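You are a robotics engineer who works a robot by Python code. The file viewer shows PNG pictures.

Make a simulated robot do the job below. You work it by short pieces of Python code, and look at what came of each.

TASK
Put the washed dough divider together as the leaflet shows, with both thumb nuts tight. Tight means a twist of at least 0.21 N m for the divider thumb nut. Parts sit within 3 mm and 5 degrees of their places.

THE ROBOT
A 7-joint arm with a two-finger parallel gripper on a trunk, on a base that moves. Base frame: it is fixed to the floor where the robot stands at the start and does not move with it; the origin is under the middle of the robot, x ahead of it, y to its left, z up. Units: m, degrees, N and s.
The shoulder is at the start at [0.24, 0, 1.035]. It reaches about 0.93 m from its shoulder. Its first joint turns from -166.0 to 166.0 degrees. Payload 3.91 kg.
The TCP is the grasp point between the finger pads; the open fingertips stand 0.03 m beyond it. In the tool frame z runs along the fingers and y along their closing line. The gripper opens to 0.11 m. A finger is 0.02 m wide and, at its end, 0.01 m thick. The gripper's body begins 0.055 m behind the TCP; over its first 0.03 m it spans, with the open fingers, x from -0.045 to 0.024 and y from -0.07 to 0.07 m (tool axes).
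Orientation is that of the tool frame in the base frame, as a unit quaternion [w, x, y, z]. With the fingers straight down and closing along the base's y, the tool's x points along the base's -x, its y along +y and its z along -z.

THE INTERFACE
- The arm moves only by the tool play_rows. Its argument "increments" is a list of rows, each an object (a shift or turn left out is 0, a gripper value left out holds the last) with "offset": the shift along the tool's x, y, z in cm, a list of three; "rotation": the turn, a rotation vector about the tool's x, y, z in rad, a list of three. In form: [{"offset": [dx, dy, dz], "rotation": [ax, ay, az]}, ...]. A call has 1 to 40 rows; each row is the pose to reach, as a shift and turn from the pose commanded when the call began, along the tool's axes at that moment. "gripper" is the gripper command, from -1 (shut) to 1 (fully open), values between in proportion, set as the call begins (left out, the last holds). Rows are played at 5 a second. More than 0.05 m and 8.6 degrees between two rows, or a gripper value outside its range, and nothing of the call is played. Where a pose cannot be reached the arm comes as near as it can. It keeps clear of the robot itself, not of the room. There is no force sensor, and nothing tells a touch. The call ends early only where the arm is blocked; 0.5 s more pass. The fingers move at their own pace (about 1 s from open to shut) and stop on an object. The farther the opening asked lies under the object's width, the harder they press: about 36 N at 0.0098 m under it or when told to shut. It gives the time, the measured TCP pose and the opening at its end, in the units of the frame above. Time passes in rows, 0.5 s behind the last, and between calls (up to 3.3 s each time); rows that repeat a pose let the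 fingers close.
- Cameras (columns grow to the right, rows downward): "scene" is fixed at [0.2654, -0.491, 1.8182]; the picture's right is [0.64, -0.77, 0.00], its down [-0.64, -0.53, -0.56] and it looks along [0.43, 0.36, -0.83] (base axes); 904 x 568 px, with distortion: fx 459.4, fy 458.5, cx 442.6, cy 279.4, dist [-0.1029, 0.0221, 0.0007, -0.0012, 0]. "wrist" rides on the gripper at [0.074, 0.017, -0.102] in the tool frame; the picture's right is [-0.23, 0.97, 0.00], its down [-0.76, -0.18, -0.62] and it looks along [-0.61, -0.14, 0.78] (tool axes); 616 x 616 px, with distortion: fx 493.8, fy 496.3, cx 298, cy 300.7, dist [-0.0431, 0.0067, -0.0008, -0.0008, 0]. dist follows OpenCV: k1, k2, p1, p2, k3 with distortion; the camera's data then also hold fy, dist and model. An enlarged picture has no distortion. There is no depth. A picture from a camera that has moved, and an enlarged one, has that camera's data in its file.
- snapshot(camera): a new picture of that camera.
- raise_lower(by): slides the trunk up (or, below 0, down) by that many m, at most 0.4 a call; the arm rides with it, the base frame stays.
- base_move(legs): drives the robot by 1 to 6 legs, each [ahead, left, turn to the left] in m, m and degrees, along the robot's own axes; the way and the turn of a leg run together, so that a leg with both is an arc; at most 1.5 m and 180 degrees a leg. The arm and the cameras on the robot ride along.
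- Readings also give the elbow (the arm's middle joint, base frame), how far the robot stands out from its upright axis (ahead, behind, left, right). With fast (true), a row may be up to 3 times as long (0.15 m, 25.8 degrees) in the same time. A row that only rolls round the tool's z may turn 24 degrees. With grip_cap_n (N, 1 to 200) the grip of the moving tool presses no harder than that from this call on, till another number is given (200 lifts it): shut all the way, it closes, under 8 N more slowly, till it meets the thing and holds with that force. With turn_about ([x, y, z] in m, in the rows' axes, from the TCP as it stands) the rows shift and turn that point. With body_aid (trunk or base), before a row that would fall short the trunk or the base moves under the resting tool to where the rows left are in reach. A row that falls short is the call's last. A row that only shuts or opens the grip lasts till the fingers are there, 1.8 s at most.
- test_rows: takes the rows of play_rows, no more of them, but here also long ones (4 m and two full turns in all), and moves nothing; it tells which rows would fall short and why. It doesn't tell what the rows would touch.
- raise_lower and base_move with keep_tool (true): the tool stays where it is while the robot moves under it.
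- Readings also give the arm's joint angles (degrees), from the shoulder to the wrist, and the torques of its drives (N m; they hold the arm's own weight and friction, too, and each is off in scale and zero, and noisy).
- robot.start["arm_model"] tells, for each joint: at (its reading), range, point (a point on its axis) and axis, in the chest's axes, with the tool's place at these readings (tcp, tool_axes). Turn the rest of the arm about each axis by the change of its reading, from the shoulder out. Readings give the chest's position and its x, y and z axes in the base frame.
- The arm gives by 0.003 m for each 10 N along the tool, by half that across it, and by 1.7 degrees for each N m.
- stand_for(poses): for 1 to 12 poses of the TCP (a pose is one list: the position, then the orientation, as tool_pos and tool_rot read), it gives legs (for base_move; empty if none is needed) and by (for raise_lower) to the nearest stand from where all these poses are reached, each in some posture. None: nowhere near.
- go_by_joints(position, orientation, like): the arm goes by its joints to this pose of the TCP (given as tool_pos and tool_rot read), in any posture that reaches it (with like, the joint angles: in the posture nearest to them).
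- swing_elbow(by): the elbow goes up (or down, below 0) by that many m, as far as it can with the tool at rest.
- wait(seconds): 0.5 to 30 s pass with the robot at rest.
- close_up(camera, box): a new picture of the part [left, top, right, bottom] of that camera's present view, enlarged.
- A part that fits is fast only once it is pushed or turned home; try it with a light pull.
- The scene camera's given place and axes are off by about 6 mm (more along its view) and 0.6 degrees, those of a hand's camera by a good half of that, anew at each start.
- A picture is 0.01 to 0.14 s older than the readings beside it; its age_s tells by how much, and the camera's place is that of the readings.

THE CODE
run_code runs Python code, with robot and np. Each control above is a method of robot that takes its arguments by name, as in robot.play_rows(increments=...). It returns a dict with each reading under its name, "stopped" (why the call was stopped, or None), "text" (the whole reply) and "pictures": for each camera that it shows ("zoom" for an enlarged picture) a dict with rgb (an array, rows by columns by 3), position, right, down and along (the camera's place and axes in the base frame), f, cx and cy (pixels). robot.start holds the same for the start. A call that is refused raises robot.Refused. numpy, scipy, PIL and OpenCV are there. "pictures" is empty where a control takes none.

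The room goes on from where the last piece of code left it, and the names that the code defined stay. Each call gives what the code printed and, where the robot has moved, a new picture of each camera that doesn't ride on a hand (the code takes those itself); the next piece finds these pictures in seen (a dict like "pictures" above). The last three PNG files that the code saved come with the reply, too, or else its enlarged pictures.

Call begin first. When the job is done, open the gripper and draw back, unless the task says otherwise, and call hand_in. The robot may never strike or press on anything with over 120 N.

Request:
begin()

```text
The code runs in /workdir/runs/start0.
time_s: 0.0
tool_pos: [0.5491, 0.0788, 1.1689]
tool_rot: [0.0, 0.0, 1.0, 0.0]
width: 0.1103
joint angles: [-78.2, 113.6, 48.4, 111.0, 49.3, 115.2, 128.8]
joint torques: [-0.54, 10.0, -6.2, -3.47, -0.11, -0.07, -0.02]
elbow: [0.3347, 0.3082, 1.1961]
trunk travel left (down, up): [-0.55, 0.132]
robot x, y, heading: [-0.0009, 0.0012, 0.1]
stands out: [0.601, 0.34, 0.381, 0.34]
chest position: [0.1395, 0.0, 1.0342]
chest axes: [[1.0, 0.0, 0.0], [0.0, 1.0, 0.0], [0.0, 0.0, 1.0]]
at 0 s; pictures: scene
```

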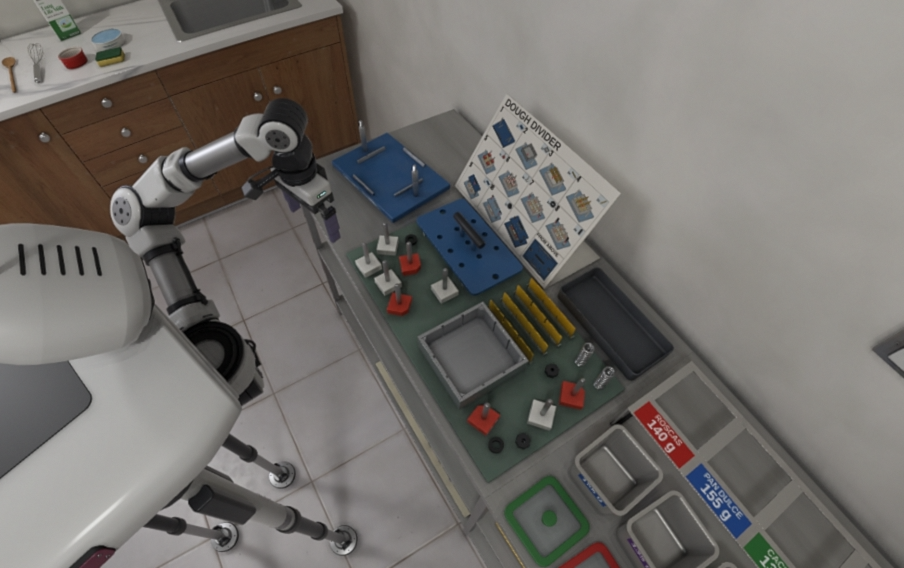

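```python
from PIL import Image
import cv2, json
print({k:(v if k!='pictures' else None) for k,v in robot.start.items() if k!='text'})
def save(p,name):
    Image.fromarray(p['rgb']).save(name)
r=robot.close_up(camera='scene',box=[450,85,630,290]); save(r['pictures']['zoom'],'a.png'); print(r['text'])
r=robot.close_up(camera='scene',box=[320,110,540,330]); save(r['pictures']['zoom'],'b.png')
r=robot.close_up(camera='scene',box=[400,260,640,490]); save(r['pictures']['zoom'],'c.png')
print({k:v for k,v in r['pictures']['zoom'].items() if k!='rgb'})
```

```text
{'stopped': None, 'time_s': 0.0, 'tool_pos': [0.5491, 0.0788, 1.1689], 'tool_rot': [0.0, 0.0, 1.0, 0.0], 'width': 0.1103, 'joint angles': [-78.2, 113.6, 48.4, 111.0, 49.3, 115.2, 128.8], 'joint torques': [-0.54, 10.0, -6.2, -3.47, -0.11, -0.07, -0.02], 'elbow': [0.3347, 0.3082, 1.1961], 'trunk travel left (down, up)': [-0.55, 0.132], 'robot x, y, heading': [-0.0009, 0.0012, 0.1], 'stands out': [0.601, 0.34, 0.381, 0.34], 'chest position': [0.1395, 0.0, 1.0342], 'chest axes': [[1.0, 0.0, 0.0], [0.0, 1.0, 0.0], [0.0, 0.0, 1.0]], 'pictures': None, 'arm_model': {'at': [-78.24, 113.57, 48.42, 110.97, 49.3, 115.16, 128.8], 'range': [[-164.0, 164.0], [-66.0, 124.0], [-147.0, 147.0], [2.0, 147.0], [-164.0, 164.0], [-115.0, 115.0], [-172.0, 172.0]], 'point': [[0.1, 0.0, 0.1], [0.1, 0.0, 0.0], [0.1202, 0.0969, 0.0432], [0.1912, 0.3085, 0.1654], [0.2711, 0.2515, 0.2352], [0.4098, 0.0787, 0.3392], [0.4099, 0.0787, 0.2692]], 'axis': [[0.0, 0.0, -1.0], [0.979, -0.2038, 0.0], [0.1868, 0.8973, 0.3999], [0.7107, 0.1576, -0.6856], [0.5665, -0.7061, 0.4249], [0.7797, 0.6262, 0.0011], [0.0006, 0.0009, -1.0]], 'slides': [False, False, False, False, False, False, False], 'tcp': [0.41, 0.0788, 0.1342], 'tool_axes': [[-1.0, 0.0005, -0.0006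], [0.0005, 1.0, 0.0009], [0.0006, 0.0009, -1.0]]}}
2.68 times; it has an f, cx and cy of its own
{'position': array([ 0.2654, -0.491 ,  1.8182]), 'right': array([ 0.6405, -0.768 ,  0.    ]), 'down': array([-0.6381, -0.5321, -0.5565]), 'along': array([ 0.4274,  0.3564, -0.8308]), 'f': 1093.4, 'cx': 258.4, 'cy': 47.3, 'age_s': 0.078}
at 0 s; pictures: a.png, b.png, c.png
```

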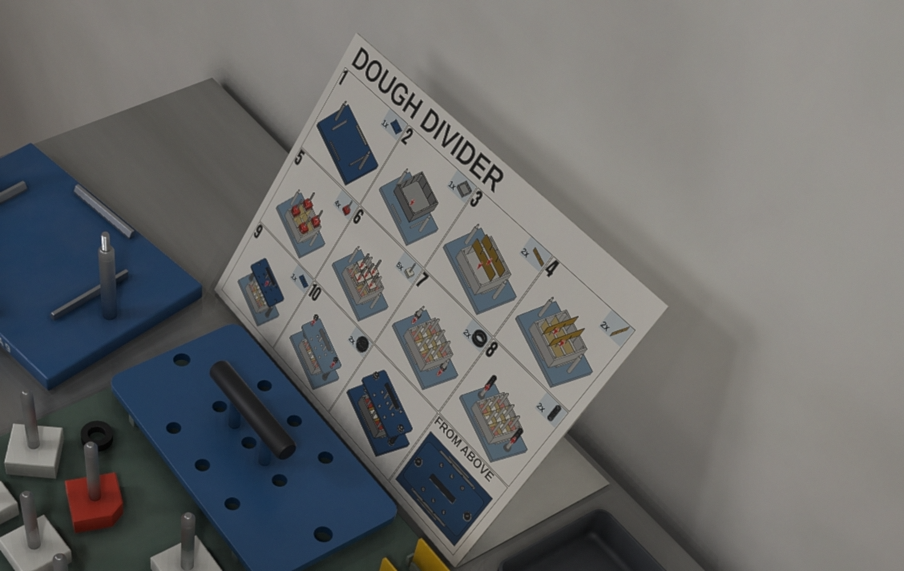

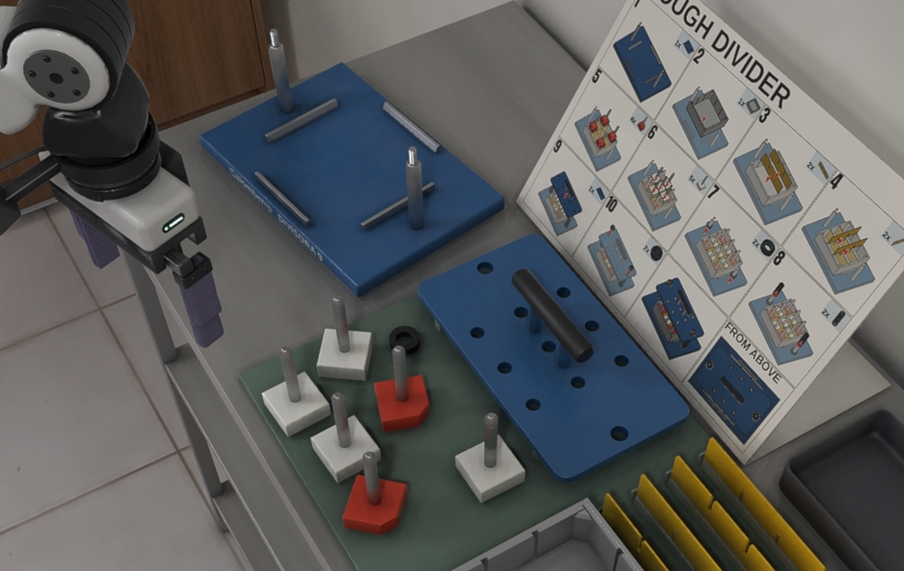

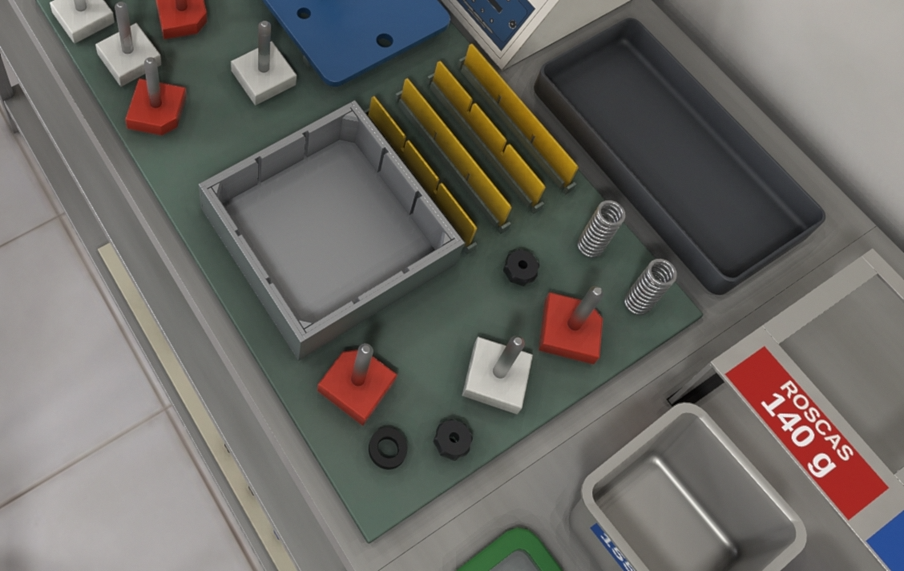

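```python
r=robot.close_up(camera='scene',box=[465,110,565,200]); save(r['pictures']['zoom'],'a.png'); print(r['text'])
r=robot.close_up(camera='scene',box=[500,180,610,285]); save(r['pictures']['zoom'],'b.png')
r=robot.snapshot(camera='wrist'); save(r['pictures']['wrist'],'c.png'); print(r['text']); print({k:v for k,v in r['pictures']['wrist'].items() if k!='rgb'}); print(r.keys())
```

```text
6.08 times; it has an f, cx and cy of its own
taken
{'position': array([0.4766, 0.0953, 1.2717]), 'right': array([0.2266, 0.974 , 0.0025]), 'down': array([ 0.7609, -0.1786,  0.6238]), 'along': array([ 0.608 , -0.1394, -0.7816]), 'f': 493.8, 'cx': 298.0, 'cy': 300.7, 'fy': 496.3, 'dist': array([-0.0431,  0.0067, -0.0008, -0.0008,  0.    ]), 'model': 'radial', 'age_s': 0.04}
dict_keys(['stopped', 'text', 'taken', 'pictures'])
at 0 s; pictures: a.png, b.png, c.png
```

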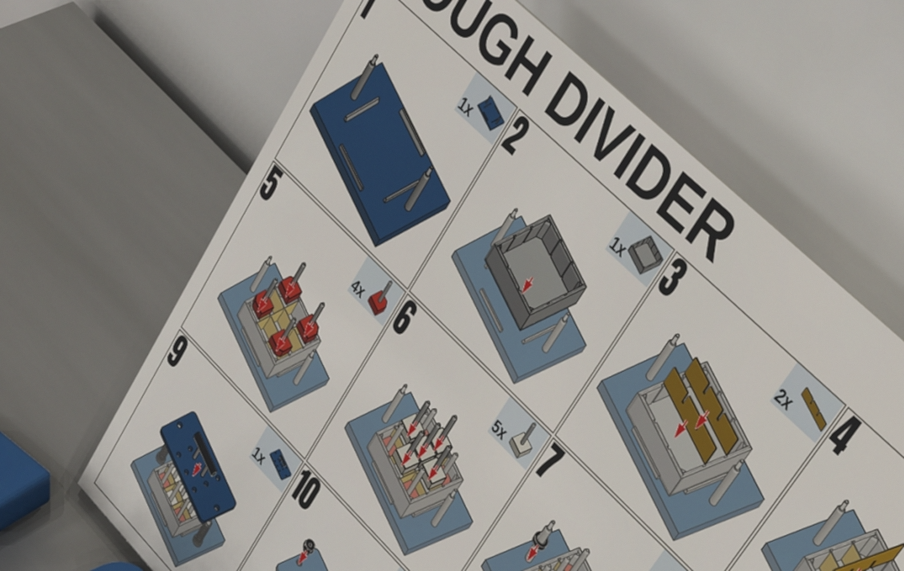

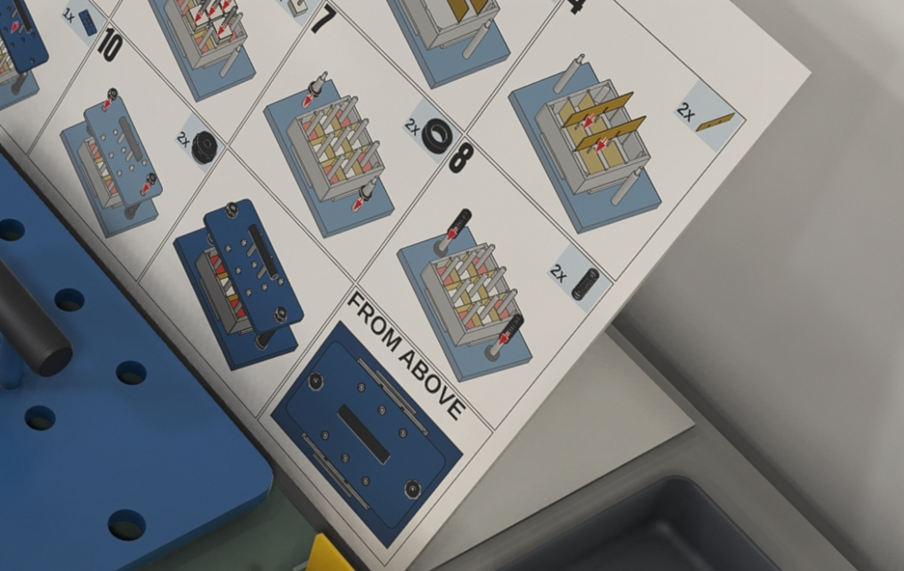

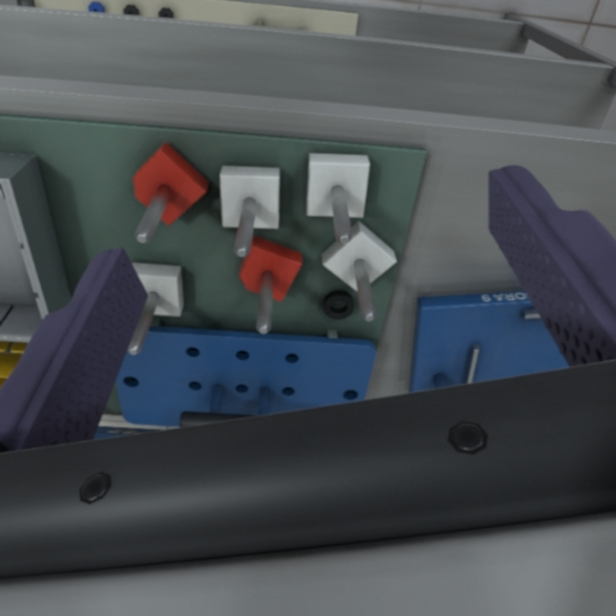

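```python
from scipy.spatial.transform import Rotation as Rot
np.set_printoptions(precision=4,suppress=True,linewidth=150)
def q2R(q): return Rot.from_quat([q[1],q[2],q[3],q[0]]).as_matrix()
def R2q(R):
    q=Rot.from_matrix(R).as_quat(); return [float(q[3]),float(q[0]),float(q[1]),float(q[2])]
def camR(p):
    M=np.array([p['right'],p['down'],p['along']],float)
    u,s,vt=np.linalg.svd(M); return u@vt
def Kd(p):
    K=np.array([[p['f'],0,p['cx']],[0,p.get('fy',p['f']),p['cy']],[0,0,1.]])
    d=np.array(p.get('dist',np.zeros(5)),float)
    return K,d
def ray(p,uv):
    K,d=Kd(p)
    n=cv2.undistortPointsIter(np.array(uv,float).reshape(-1,1,2),K,d,None,None,(3,50,1e-9)).reshape(-1,2)
    v=np.c_[n,np.ones(len(n))]@camR(p)
    v/=np.linalg.norm(v,axis=1)[:,None]
    return v if np.ndim(uv)>1 else v[0]
def onz(p,uv,z):
    v=ray(p,uv); o=np.array(p['position'])
    if v.ndim==1: return o+v*(z-o[2])/v[2]
    return o+v*((z-o[2])/v[:,2])[:,None]
def proj(p,X):
    K,d=Kd(p); X=np.array(X,float)
    c=(X.reshape(-1,3)-np.array(p['position']))@camR(p).T
    uv=cv2.projectPoints(c,np.zeros(3),np.zeros(3),K,d)[0].reshape(-1,2)
    return uv if X.ndim>1 else uv[0]
def tri(obs):
    A=np.zeros((3,3));b=np.zeros(3)
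    for p,uv in obs:
        v=ray(p,uv);M=np.eye(3)-np.outer(v,v);A+=M;b+=M@np.array(p['position'])
    X=np.linalg.solve(A,b)
    return X,[np.round(proj(p,X)-np.array(uv),1) for p,uv in obs]
w0=r['pictures']['wrist']
s0=robot.start['pictures']['scene']
print({k:v for k,v in s0.items() if k!='rgb'})
zb=robot.close_up(camera='scene',box=[320,110,540,330])['pictures']['zoom']
print('mat corner',tri([(w0,(427,150)),(zb,(240,372))]))
print('ring',tri([(w0,(338,303)),(zb,(404,338))]))
print('stem',tri([(w0,(345,238)),(zb,(286,348))]))
print('stem',tri([(w0,(142,238)),(zb,(370,455))]))
print('lid hole',tri([(w0,(131,381)),(zb,(620,433))]))
print('lid hole',tri([(w0,(350,395)),(zb,(485,268))]))
print('base corner',tri([(w0,(419,298)),(zb,(356,281))]))
```

```text
{'position': array([ 0.2654, -0.491 ,  1.8182]), 'right': array([ 0.6405, -0.768 ,  0.    ]), 'down': array([-0.6381, -0.5321, -0.5565]), 'along': array([ 0.4274,  0.3564, -0.8308]), 'f': 459.4, 'cx': 442.6, 'cy': 279.4, 'fy': 458.5, 'dist': array([-0.1029,  0.0221,  0.0007, -0.0012,  0.    ]), 'model': 'radial', 'age_s': 0.078}
mat corner (array([0.6622, 0.1682, 0.8591]), [array([0.2, 0.8]), array([-0.4,  0.6])])
ring (array([0.7998, 0.0633, 0.87  ]), [array([-0.6, -1.2]), array([ 0.4, -1.3])])
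stem (array([0.6686, 0.0865, 0.9607]), [array([-0.4, -0.9]), array([ 0.3, -0.7])])
stem (array([ 0.6315, -0.0566,  0.9638]), [array([-0.9, -2.7]), array([ 1.2, -2. ])])
lid hole (array([ 0.8387, -0.1848,  0.8892]), [array([-1.7, -3.5]), array([ 1.4, -4.4])])
lid hole (array([0.9187, 0.0528, 0.889 ]), [array([-2.3, -3.5]), array([ 0.3, -4.5])])
base corner (array([0.816 , 0.1482, 0.8746]), [array([2.1, 3.8]), array([-0.8,  4.1])])
at 0 s; pictures: 008_zoom.png
```

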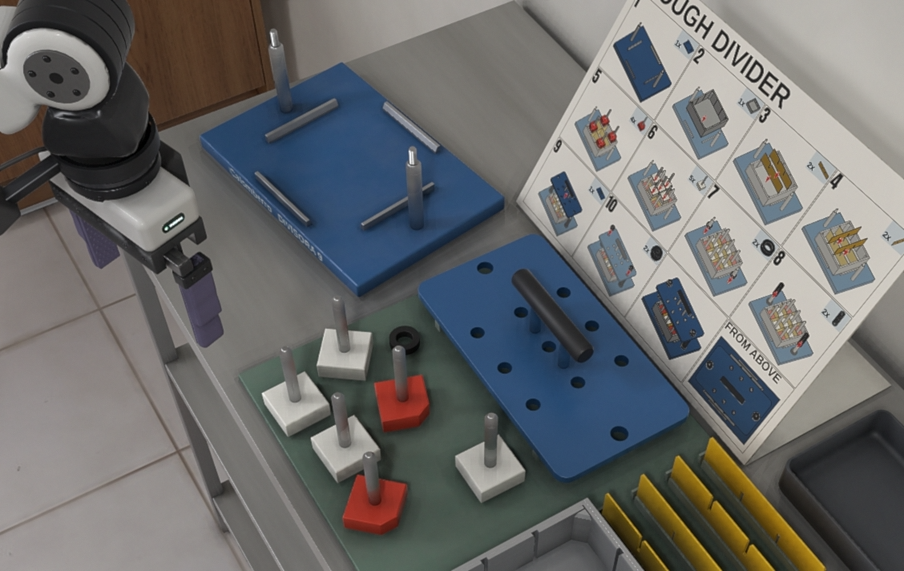

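```python
def ortho(p,z,x0,x1,y0,y1,res=0.001,grid=0.05,lab=True):
    # picture: up=+x, left=+y
    xs=np.arange(x1,x0,-res); ys=np.arange(y1,y0,-res)
    Y,X=np.meshgrid(ys,xs)
    P=np.stack([X,Y,np.full_like(X,z)],-1).reshape(-1,3)
    c=(P-np.array(p['position']))@camR(p).T
    K,d=Kd(p)
    xn=c[:,0]/c[:,2]; yn=c[:,1]/c[:,2]; r2=xn*xn+yn*yn
    f=1+d[0]*r2+d[1]*r2*r2+d[4]*r2**3
    xd=xn*f+2*d[2]*xn*yn+d[3]*(r2+2*xn*xn); yd=yn*f+d[2]*(r2+2*yn*yn)+2*d[3]*xn*yn
    u=(K[0,0]*xd+K[0,2]); v=(K[1,1]*yd+K[1,2])
    bad=(c[:,2]<=0)|(r2>2.5); u[bad]=-10
    im=cv2.remap(p['rgb'],u.reshape(X.shape).astype(np.float32),v.reshape(X.shape).astype(np.float32),cv2.INTER_CUBIC)
    im=np.ascontiguousarray(im)
    if grid:
        for gx in np.arange(np.ceil(x0/grid)*grid,x1,grid):
            r_=int(round((x1-gx)/res)); cv2.line(im,(0,r_),(12,r_),(255,255,0),1)
            cv2.putText(im,'%.3f'%gx,(14,r_+4),cv2.FONT_HERSHEY_SIMPLEX,0.35,(255,255,0),1)
            for gy in np.arange(np.ceil(y0/grid)*grid,y1,grid):
                c_=int(round((y1-gy)/res)); cv2.circle(im,(c_,r_),1,(0,255,255),-1)
        for gy in np.arange(np.ceil(y0/grid)*grid,y1,grid):
            c_=int(round((y1-gy)/res)); cv2.line(im,(c_,0),(c_,12),(255,255,0),1)
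            cv2.putText(im,'%.3f'%gy,(c_-16,24),cv2.FONT_HERSHEY_SIMPLEX,0.35,(255,255,0),1)
    return im
def sv(im,name): Image.fromarray(im).save(name)
zz=robot.close_up(camera='scene',box=[300,90,700,500])['pictures']['zoom']
sv(ortho(zz,0.86,0.5,1.25,-0.8,0.6,res=0.001,grid=0.1),'a.png')
for uv in [(506,95),(620,193),(456,186),(545,283)]: print(ray(s0,uv), onz(s0,uv,0.86))
```

```text
[ 0.7151  0.4279 -0.5527] [1.5051 0.2509 0.86  ]
[ 0.7351  0.1428 -0.6627] [ 1.3283 -0.2845  0.86  ]
[ 0.5649  0.4336 -0.7021] [1.0363 0.1008 0.86  ]
[ 0.5523  0.1757 -0.815 ] [ 0.9147 -0.2845  0.86  ]
at 0 s; pictures: a.png
```

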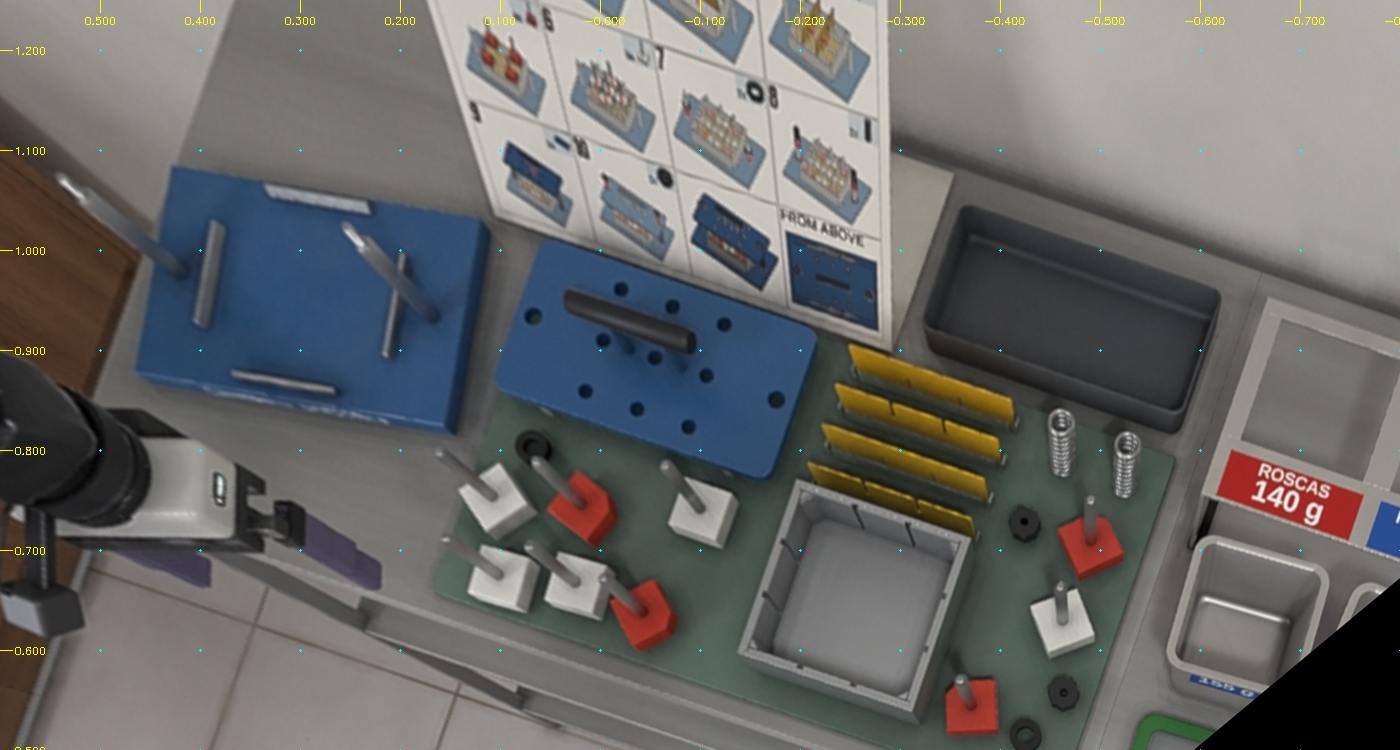

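```python
def Rdown(yaw=0,pitch=0,roll=0):
    # yaw: heading (deg) of the tool's -x (the way the camera looks); pitch>0 tips fingers forward
    R0=np.diag([-1.,1,-1])
    return Rot.from_euler('z',yaw,degrees=True).as_matrix()@Rot.from_euler('y',-pitch,degrees=True).as_matrix()@Rot.from_euler('x',roll,degrees=True).as_matrix()@R0
def yawof(R): return np.degrees(np.arctan2(-R[0,1],R[1,1]))
class S: pass
S.last=robot.start; S.p=np.array(robot.start['tool_pos']); S.R=q2R(robot.start['tool_rot'])
def meas(r=None):
    r=r or S.last
    return np.array(r['tool_pos']),q2R(r['tool_rot'])
def sync(r):
    S.last=r; S.p,S.R=meas(r)
def rep(r=None,tag=''):
    r=r or S.last; p,R=meas(r)
    print(tag,'t=%.1f'%r['time_s'],'pos',p,'err_mm',np.round((p-S.p)*1000,1),'rerr',np.round(np.degrees(Rot.from_matrix(R@S.R.T).as_rotvec()),2),'yaw %.1f'%yawof(R),'w',r['width'],'q',r['joint angles'],'stopped',r['stopped'])
def mkrows(way,step=0.03,astep=7.0):
    rows=[];poses=[]; p0,R0=S.p,S.R
    for p1,R1 in way:
        p1=np.array(p1,float); rv=Rot.from_matrix(R0.T@R1).as_rotvec()
        n=max(1,int(np.ceil(max(np.linalg.norm(p1-p0)/step,np.degrees(np.linalg.norm(rv))/astep)-1e-9)))
        for i in range(1,n+1):
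            t=i/n; poses.append((p0+(p1-p0)*t,R0@Rot.from_rotvec(rv*t).as_matrix()))
        p0,R0=p1,R1
    return poses
def torows(poses):
    return [{'offset':[float(x) for x in S.R.T@(p-S.p)*100],'rotation':[float(x) for x in Rot.from_matrix(S.R.T@R).as_rotvec()]} for p,R in poses]
def play(poses,**kw):
    i=0
    while i<len(poses):
        ch=[]
        for q in poses[i:i+40]:
            if ch and np.linalg.norm(Rot.from_matrix(S.R.T@q[1]).as_rotvec())>2.9: break
            ch.append(q)
        i+=len(ch)
        r=robot.play_rows(increments=torows(ch),**kw); S.last=r
        S.p,S.R=ch[-1]
        if r['stopped']:
            print('STOPPED',r['text']); rep(); sync(r); raise RuntimeError('stopped: '+str(r['stopped']))
    return r
def move(p=None,R=None,step=0.03,astep=7.0,hold=0,**kw):
    p=S.p if p is None else np.array(p,float); R=S.R if R is None else R
    poses=mkrows([(p,R)],step,astep); poses+= [poses[-1]]*hold
    return play(poses,**kw)
def test(way):
    r=robot.test_rows(increments=torows([(np.array(p,float),R) for p,R in way])); return r['text']
def pose7(p,R): return [float(x) for x in p]+R2q(R)
P=[pose7([0.98,0.42,0.92],Rdown(-10)),pose7([0.98,0.42,1.1],Rdown(-10)),pose7([0.95,0.28,0.9],Rdown(80)),pose7([0.52,-0.43,0.87],Rdown(-17)),pose7([0.77,-0.53,0.9],Rdown(-17)),pose7([0.9,-0.05,0.92],Rdown(70))]
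print(robot.stand_for(poses=P)['text'])
print(test([([0.62,-0.0,1.17],Rdown(-17,35))]))
```

```text
legs: [[0.225, 0.075, 0.0]]
by: 0.1
every row is in reach
at 0 s; pictures: scene
```

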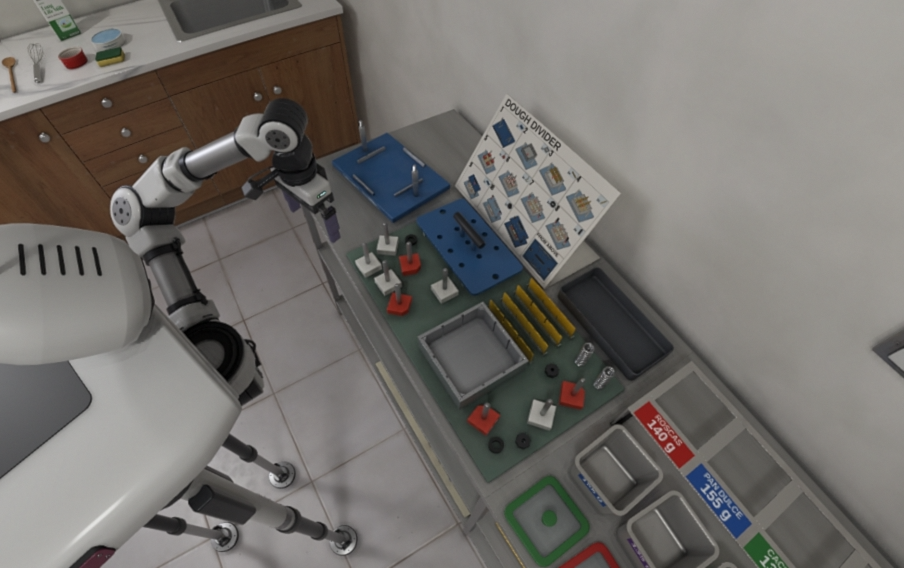

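```python
LOG=[]
def snap(name=None,box=None):
    if box is None: p=robot.snapshot(camera='wrist')['pictures']['wrist']
    else: p=robot.close_up(camera='wrist',box=list(box))['pictures']['zoom']
    p['tp'],p['tR']=meas(); p['q']=S.last['joint angles']; p['cmd']=(S.p.copy(),S.R.copy())
    LOG.append(p); p['id']=len(LOG)-1
    if name: save(p,name)
    return p
print(test([([0.76,-0.01,1.13],Rdown(-17,40))]))
move([0.76,-0.01,1.13],Rdown(-17,40)); rep()
p=snap('a.png')
```

```text
every row is in reach
 t=2.1 pos [ 0.7614 -0.0107  1.1323] err_mm [ 1.4 -0.7  2.3] rerr [-0.22  0.05 -0.22] yaw -17.2 w 0.1103 q [-61.3, 103.6, 59.6, 110.2, 89.9, 80.6, 142.4] stopped None
at 2 s; pictures: scene, a.png
```

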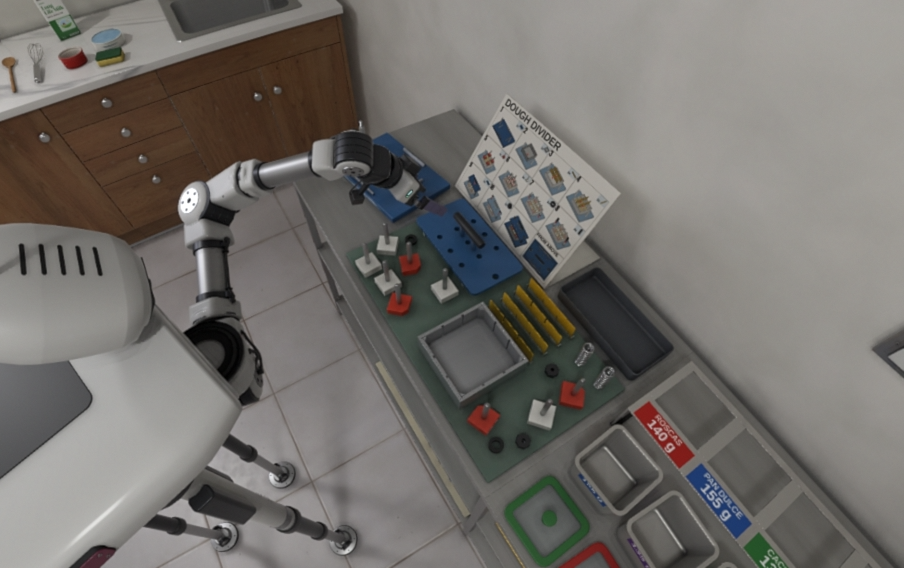

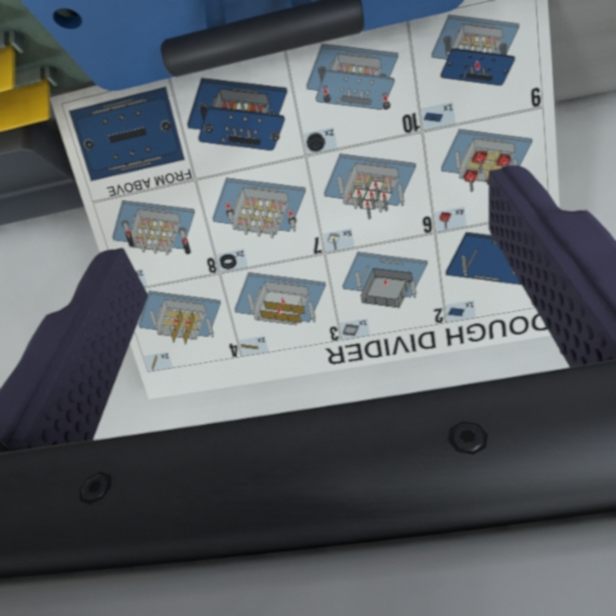

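```python
def zs(box,name):
    z=snap(None,box); Image.fromarray(z['rgb'][::-1,::-1]).save(name); return z
zs([220,235,440,350],'a.png')
zs([110,170,320,380],'b.png')
zs([320,110,540,260],'c.png');
```

```text
at 2 s; pictures: a.png, b.png, c.png
```

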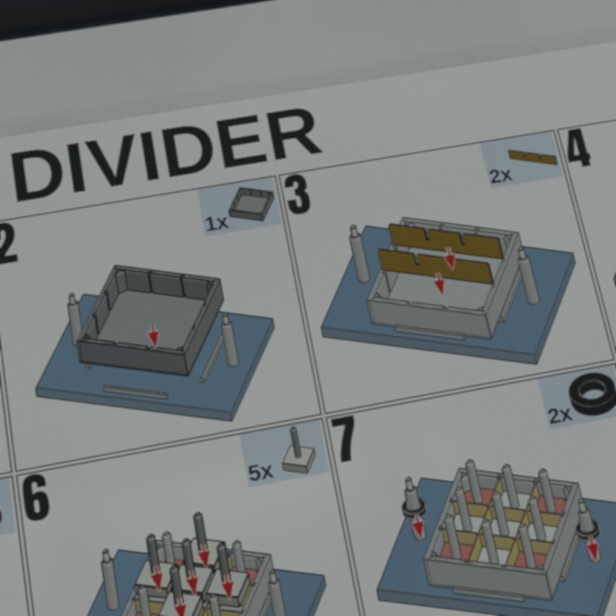

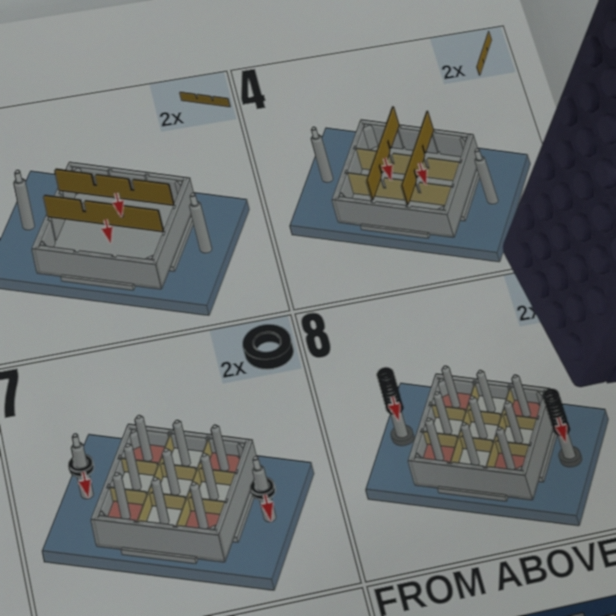

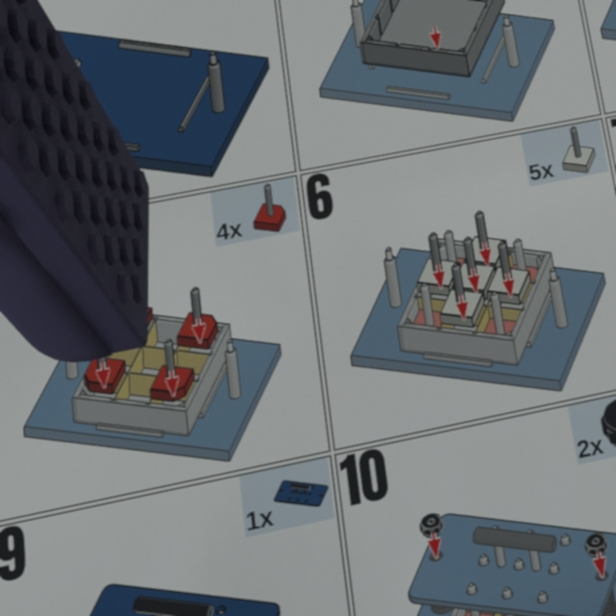

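```python
zs([180,50,300,170],'a.png')
zs([65,75,190,195],'b.png')
zs([410,5,530,125],'c.png');
```

```text
at 2 s; pictures: a.png, b.png, c.png
```

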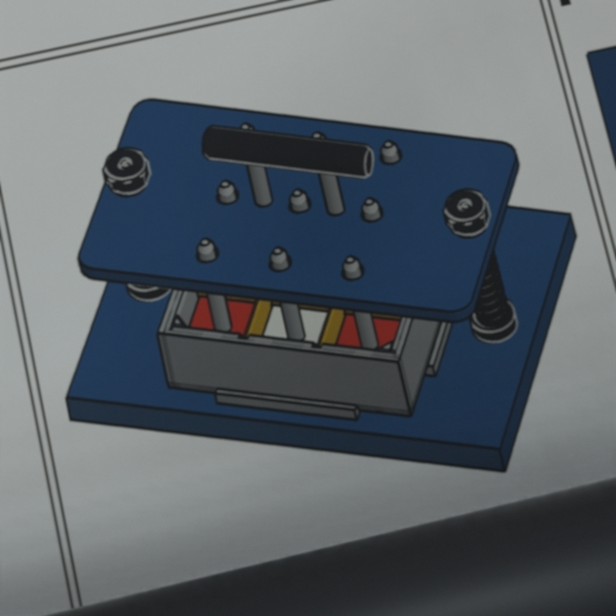

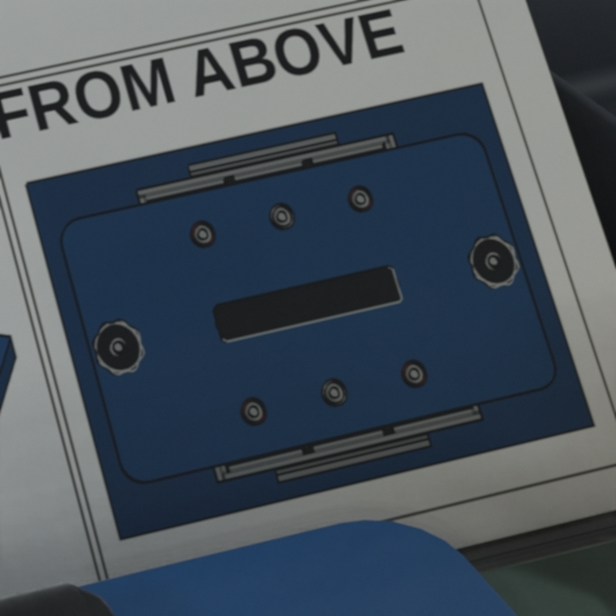

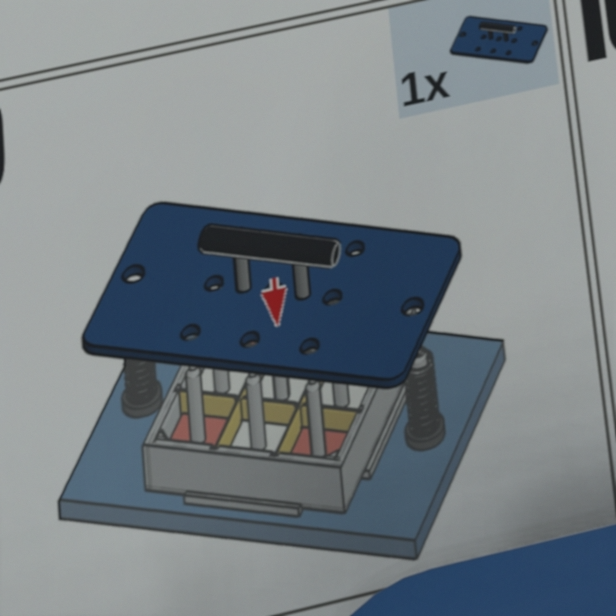

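```python
zs([335,235,435,335],'a.png')
zs([228,255,328,355],'b.png')
zs([130,270,230,370],'c.png');
```

```text
at 2 s; pictures: a.png, b.png, c.png
```

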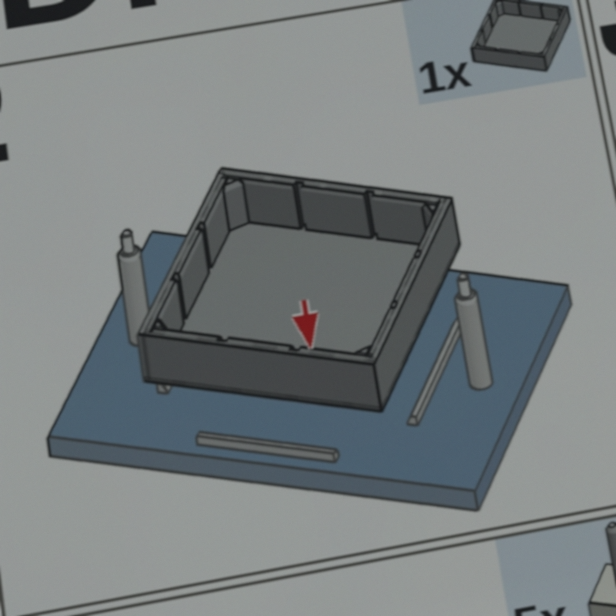

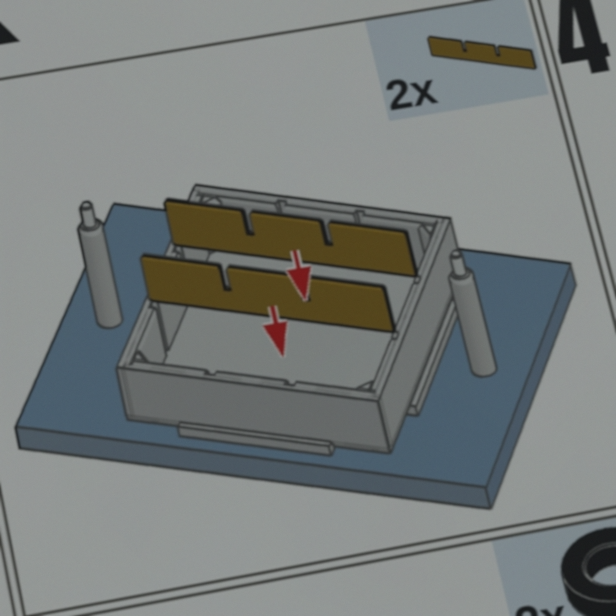

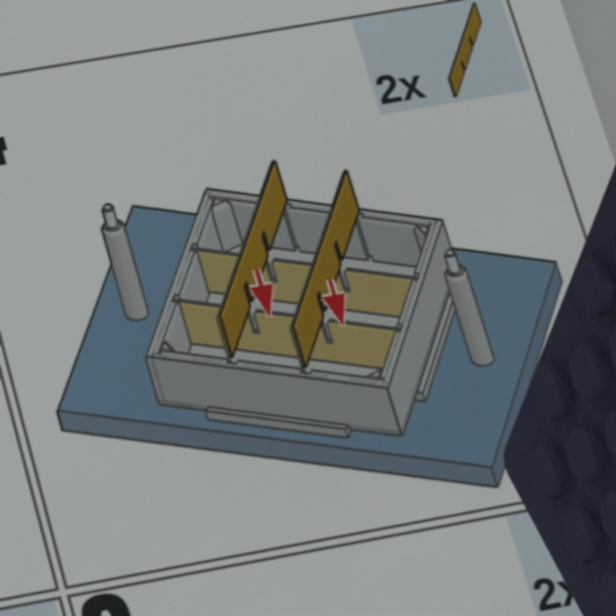

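```python
U=np.array([np.cos(np.radians(-17.5)),np.sin(np.radians(-17.5)),0]);V=np.array([-U[1],U[0],0])
for uv in [(0,76),(300,103),(612,127),(0,116),(427,150)]:
    X=onz(w0,uv,0.857); print(X,X@U,X@V)
for uv in [(343,541),(226,537),(282,474)]:
    X=onz(s0,uv,0.02); print('foot',X,X@U,X@V)
AM=robot.start['arm_model']
AX=np.array(AM['axis']);AX/=np.linalg.norm(AX,axis=1)[:,None];PT=np.array(AM['point']);Q0=np.array(AM['at']);RNG=np.array(AM['range'])
u_,s_,vt_=np.linalg.svd(np.array(AM['tool_axes']).T);TR0=u_@vt_
def fk(q,allp=False):
    R=np.eye(3);t=np.zeros(3);pts=[];axs=[]
    for i in range(7):
        pts.append(R@PT[i]+t);axs.append(R@AX[i])
        Ri=Rot.from_rotvec(AX[i]*np.radians(q[i]-Q0[i])).as_matrix()
        t=t+R@(PT[i]-Ri@PT[i]);R=R@Ri
    p=R@np.array(AM['tcp'])+t
    if allp: return p,R@TR0,np.array(pts),np.array(axs)
    return p,R@TR0
def chest(r=None):
    r=r or S.last; return np.array(r['chest position']),np.array(r['chest axes']).T
c,C=chest(); p,R=fk(S.last['joint angles']); print(c+C@p,meas()[0],Rot.from_matrix((C@R).T@meas()[1]).as_rotvec())
print(S.last['text'])
def ik(p,R,q0,c,C,it=100):
    q=np.array(q0,float);pc=C.T@(np.array(p)-c);Rc=C.T@R
    for k in range(it):
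        p1,R1,pts,axs=fk(q,True)
        e=np.r_[pc-p1,0.3*Rot.from_matrix(Rc@R1.T).as_rotvec()]
        J=np.r_[np.cross(axs,p1-pts).T,0.3*axs.T]
        mid=RNG.mean(1);half=(RNG[:,1]-RNG[:,0])/2
        g=-((q-mid)/half)**5*0.1
        Ji=J.T@np.linalg.inv(J@J.T+1e-4*np.eye(6))
        dq=Ji@e+(np.eye(7)-Ji@J)@g*(k<it-15)
        dq*=min(1,0.3/np.abs(dq).max())
        q=np.clip(q+np.degrees(dq),RNG[:,0],RNG[:,1])
    return q,np.linalg.norm(e)
for (u,v,h) in [(0.15,0.25,-17.5),(0.15,0.3,-17.5)]:
    b=U*u+V*v; C=Rot.from_euler('z',h,degrees=True).as_matrix(); c=b+C@np.array([0.1395,0,0])+[0,0,1.13]
    print('base',b)
    for p_,y in [([0.98,0.41,0.92],-10),([0.98,0.41,1.1],-10),([0.95,0.28,0.9],80),([0.95,0.28,0.9],-100),([0.95,0.28,0.9],-10),([0.52,-0.43,0.87],-17),([0.77,-0.53,0.9],-17),([0.9,-0.05,0.92],70),([0.9,-0.05,0.92],-110),([0.68,0.0,0.93],-17)]:
        q,e=ik(p_,Rdown(y),Q0,c,C); print(p_,y,np.round(q),round(e,4))
```

```text
[ 0.5218 -0.159   0.857 ] 0.545432020219168 0.005234061667931874
[0.5989 0.0697 0.857 ] 0.5501885438428081 0.2465191851365732
[0.6765 0.3261 0.857 ] 0.5471149171032869 0.5144650812974763
[ 0.55   -0.1774  0.857 ] 0.5778672670515056 -0.003855746889162457
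[0.6623 0.1685 0.857 ] 0.58100530742799 0.359854375515178
foot [ 0.1198 -0.1594  0.02  ] 0.16216431885909618 -0.11602334326141295
foot [-0.1502  0.164   0.02  ] -0.19258917158530114 0.11126882867036256
foot [0.1284 0.179  0.02  ] 0.06867329735606835 0.20931238826272522
[ 0.7602 -0.0103  1.13  ] [ 0.7614 -0.0107  1.1323] [0.0005 0.0004 0.0013]
time_s: 2.1
tool_pos: [0.7614, -0.0107, 1.1323]
tool_rot: [0.338, 0.14, 0.929, -0.053]
width: 0.1103
joint angles: [-61.3, 103.6, 59.6, 110.2, 89.9, 80.6, 142.4]
joint torques: [-1.35, 12.07, -8.41, -2.27, 0.38, -0.71, -0.06]
elbow: [0.435, 0.291, 1.1388]
joints allow a turn about the tool's z of: [30.0, -310.0]
trunk travel left (down, up): [-0.55, 0.132]
robot x, y, heading: [-0.0009, 0.0012, 0.1]
stands out: [0.805, 0.34, 0.357, 0.34]
chest position: [0.1394, -0.0001, 1.0341]
chest axes: [[1.0, 0.0, 0.0001], [0.0, 1.0, 0.0], [-0.0001, 0.0, 1.0]]
base [0.2182 0.1933 0.    ]
[0.98, 0.41, 0.92] -10 [-85.  91.  92.  77.  89.  89. 172.] 0.0408
[0.98, 0.41, 1.1] -10 [-81.  99.  75.  70.  86. 107. 172.] 0.0524
[0.95, 0.28, 0.9] 80 [-83.  93.  96.  97.  88.  83.  69.] 0.0
[0.95, 0.28, 0.9] -100 [-84.  91.  94.  97.  90.  86. 172.] 0.4014
[0.95, 0.28, 0.9] -10 [-83.  92.  96.  97.  88.  84. 159.] 0.0
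[0.52, -0.43, 0.87] -17 [20. 90. 98. 90. 90. 82. 69.] 0.0
[0.77, -0.53, 0.9] -17 [ 43.  88.  91.   7.  89.  88. 130.] 0.004
[0.9, -0.05, 0.92] 70 [-50.  95.  95. 107.  86.  84.  36.] 0.0
[0.9, -0.05, 0.92] -110 [-50.  91.  91. 107.  90.  89. 172.] 0.2289
[0.68, 0.0, 0.93] -17 [-64.  97.  91. 147.  87.  84.  96.] 0.0133
base [0.2333 0.241  0.    ]
[0.98, 0.41, 0.92] -10 [-86.  93.  93.  87.  87.  87. 172.] 0.0
[0.98, 0.41, 1.1] -10 [-83. 102.  78.  80.  80. 104. 172.] 0.0084
[0.95, 0.28, 0.9] 80 [-82.  93.  96. 103.  88.  83.  61.] 0.0
[0.95, 0.28, 0.9] -100 [-82.  91.  95. 104.  90.  85. 172.] 0.3609
[0.95, 0.28, 0.9] -10 [-82.  93.  96. 103.  89.  84. 151.] 0.0
[0.52, -0.43, 0.87] -17 [28. 90. 98. 78. 89. 82. 73.] 0.0
[0.77, -0.53, 0.9] -17 [ 48.  88. 101.   2.  79.  87. 130.] 0.0405
[0.9, -0.05, 0.92] 70 [-44.  95.  95. 106.  86.  84.  31.] 0.0
[0.9, -0.05, 0.92] -110 [-44.  91.  91. 106.  90.  89. 172.] 0.2013
[0.68, 0.0, 0.93] -17 [-53.  97.  91. 146.  87.  84.  86.] 0.0
at 2 s; pictures: none, as the robot has not moved
```

```python
move([0.58,0.05,1.15],Rdown(0)); rep()
sync(robot.raise_lower(by=0.07)); rep()
r=robot.base_move(legs=[[0,0,-17.5],[0.14,0.21,0]]); sync(r); print(r['text'])
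p=snap('a.png')
```

```text
t=4.0 pos [0.5815 0.0491 1.1494] err_mm [ 1.5 -0.9 -0.6] rerr [ 0.   -0.11 -0.11] yaw -0.1 w 0.1103 q [-71.9, 113.7, 53.0, 110.1, 52.3, 112.1, 126.2] stopped None
 t=5.4 pos [0.5818 0.0513 1.2187] err_mm [0. 0. 0.] rerr [0. 0. 0.] yaw -0.1 w 0.1103 q [-72.1, 114.0, 53.4, 110.2, 52.2, 111.7, 126.4] stopped None
time_s: 8.5
tool_pos: [0.7678, 0.0349, 1.2195]
tool_rot: [-0.001, 0.151, 0.989, -0.002]
width: 0.1103
joint angles: [-72.1, 114.0, 53.3, 110.0, 52.1, 111.8, 126.5]
joint torques: [-0.61, 10.7, -6.87, -2.81, -0.13, 0.0, -0.05]
elbow: [0.6342, 0.3279, 1.2689]
trunk travel left (down, up): [-0.619, 0.063]
robot x, y, heading: [0.1988, 0.1581, -17.3]
stands out: [0.633, 0.34, 0.368, 0.34]
chest position: [0.33, 0.1176, 1.1053]
chest axes: [[0.9553, -0.2958, -0.0006], [0.2958, 0.9553, -0.0008], [0.0008, 0.0006, 1.0]]
at 9 s; pictures: scene, a.png
```

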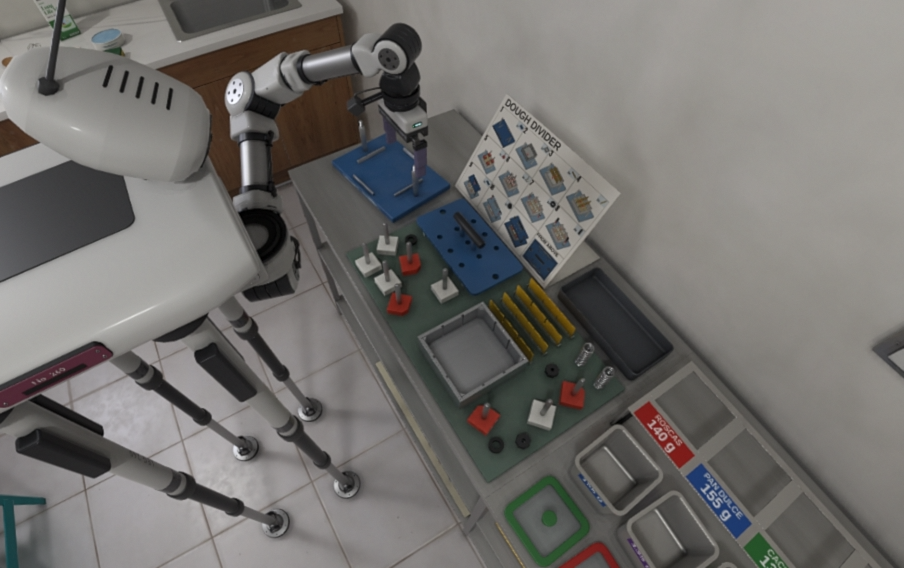

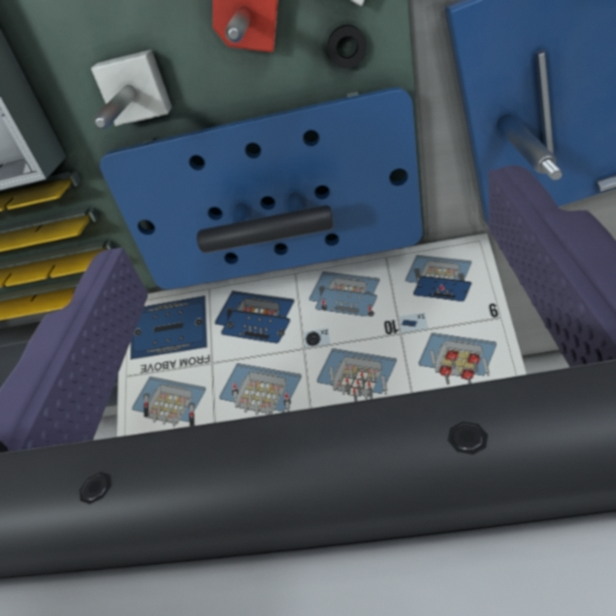

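```python
CAM_T=np.array([0.074,0.017,-0.102])
# nominal camera mount from the pictures so far
ts=[];rs=[]
for p in LOG:
    ts.append(p['tR'].T@(p['position']-p['tp'])); rs.append(Rot.from_matrix(p['tR'].T@camR(p).T).as_rotvec())
print(np.array(ts)[[0,-1]],np.array(rs)[[0,-1]])
CAM_T0=np.mean([ts[0],ts[-1]],0); CAM_R0=Rot.from_rotvec(np.mean([rs[0],rs[-1]],0)).as_matrix()
def viewpose(target,R,d=0.28,uv=(310,190)):
    n=np.array([(uv[0]-298)/493.8,(uv[1]-300.7)/496.3,1]);n/=np.linalg.norm(n)
    return np.array(target)-R@(CAM_T0+CAM_R0@n*d)
Lc=np.array([0.878,-0.066,0.889])
CAL=[]
views=[(-17,0,0,0.33),(-50,0,0,0.30),(-17,-12,0,0.30),(-17,10,12,0.30),(25,0,-12,0.3),(70,0,0,0.3),(70,-15,0,0.33),(105,0,0,0.33),(70,12,8,0.3),(25,-10,10,0.3)]
for y,pt,rl,d in views:
    R=Rdown(y,pt,rl); p_=viewpose(Lc,R,d); camp=p_+R@CAM_T0
    print(y,pt,rl,p_,'u %.3f camu %.3f'%(p_@U,camp@U),test([(p_,R)]))
```

```text
[[ 0.075   0.016  -0.1001]
 [ 0.0734  0.0173 -0.1021]] [[-0.4799 -0.6024  1.7214]
 [-0.4814 -0.6032  1.7216]]
-17 0 0 [ 0.8145 -0.0381  1.0842] u 0.788 camu 0.714 every row is in reach
-50 0 0 [ 0.8466 -0.0195  1.0573] u 0.813 camu 0.760 every row is in reach
-17 -12 0 [ 0.8609 -0.0547  1.0652] u 0.838 camu 0.786 every row is in reach
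-17 10 12 [ 0.7893 -0.0695  1.0426] u 0.774 camu 0.683 every row is in reach
25 0 -12 [ 0.8102 -0.0527  1.0524] u 0.789 camu 0.709 every row is in reach
70 0 0 [ 0.8534 -0.1165  1.0573] u 0.849 camu 0.829 every row is in reach
70 -15 0 [ 0.8649 -0.0783  1.0954] u 0.848 camu 0.830 every row is in reach
105 0 0 [ 0.888  -0.1346  1.0842] u 0.887 camu 0.913 every row is in reach
70 12 8 [ 0.864  -0.1561  1.0412] u 0.871 camu 0.864 every row is in reach
25 -10 10 [ 0.8643 -0.0983  1.0629] u 0.854 camu 0.814 every row is in reach
at 9 s; pictures: scene
```

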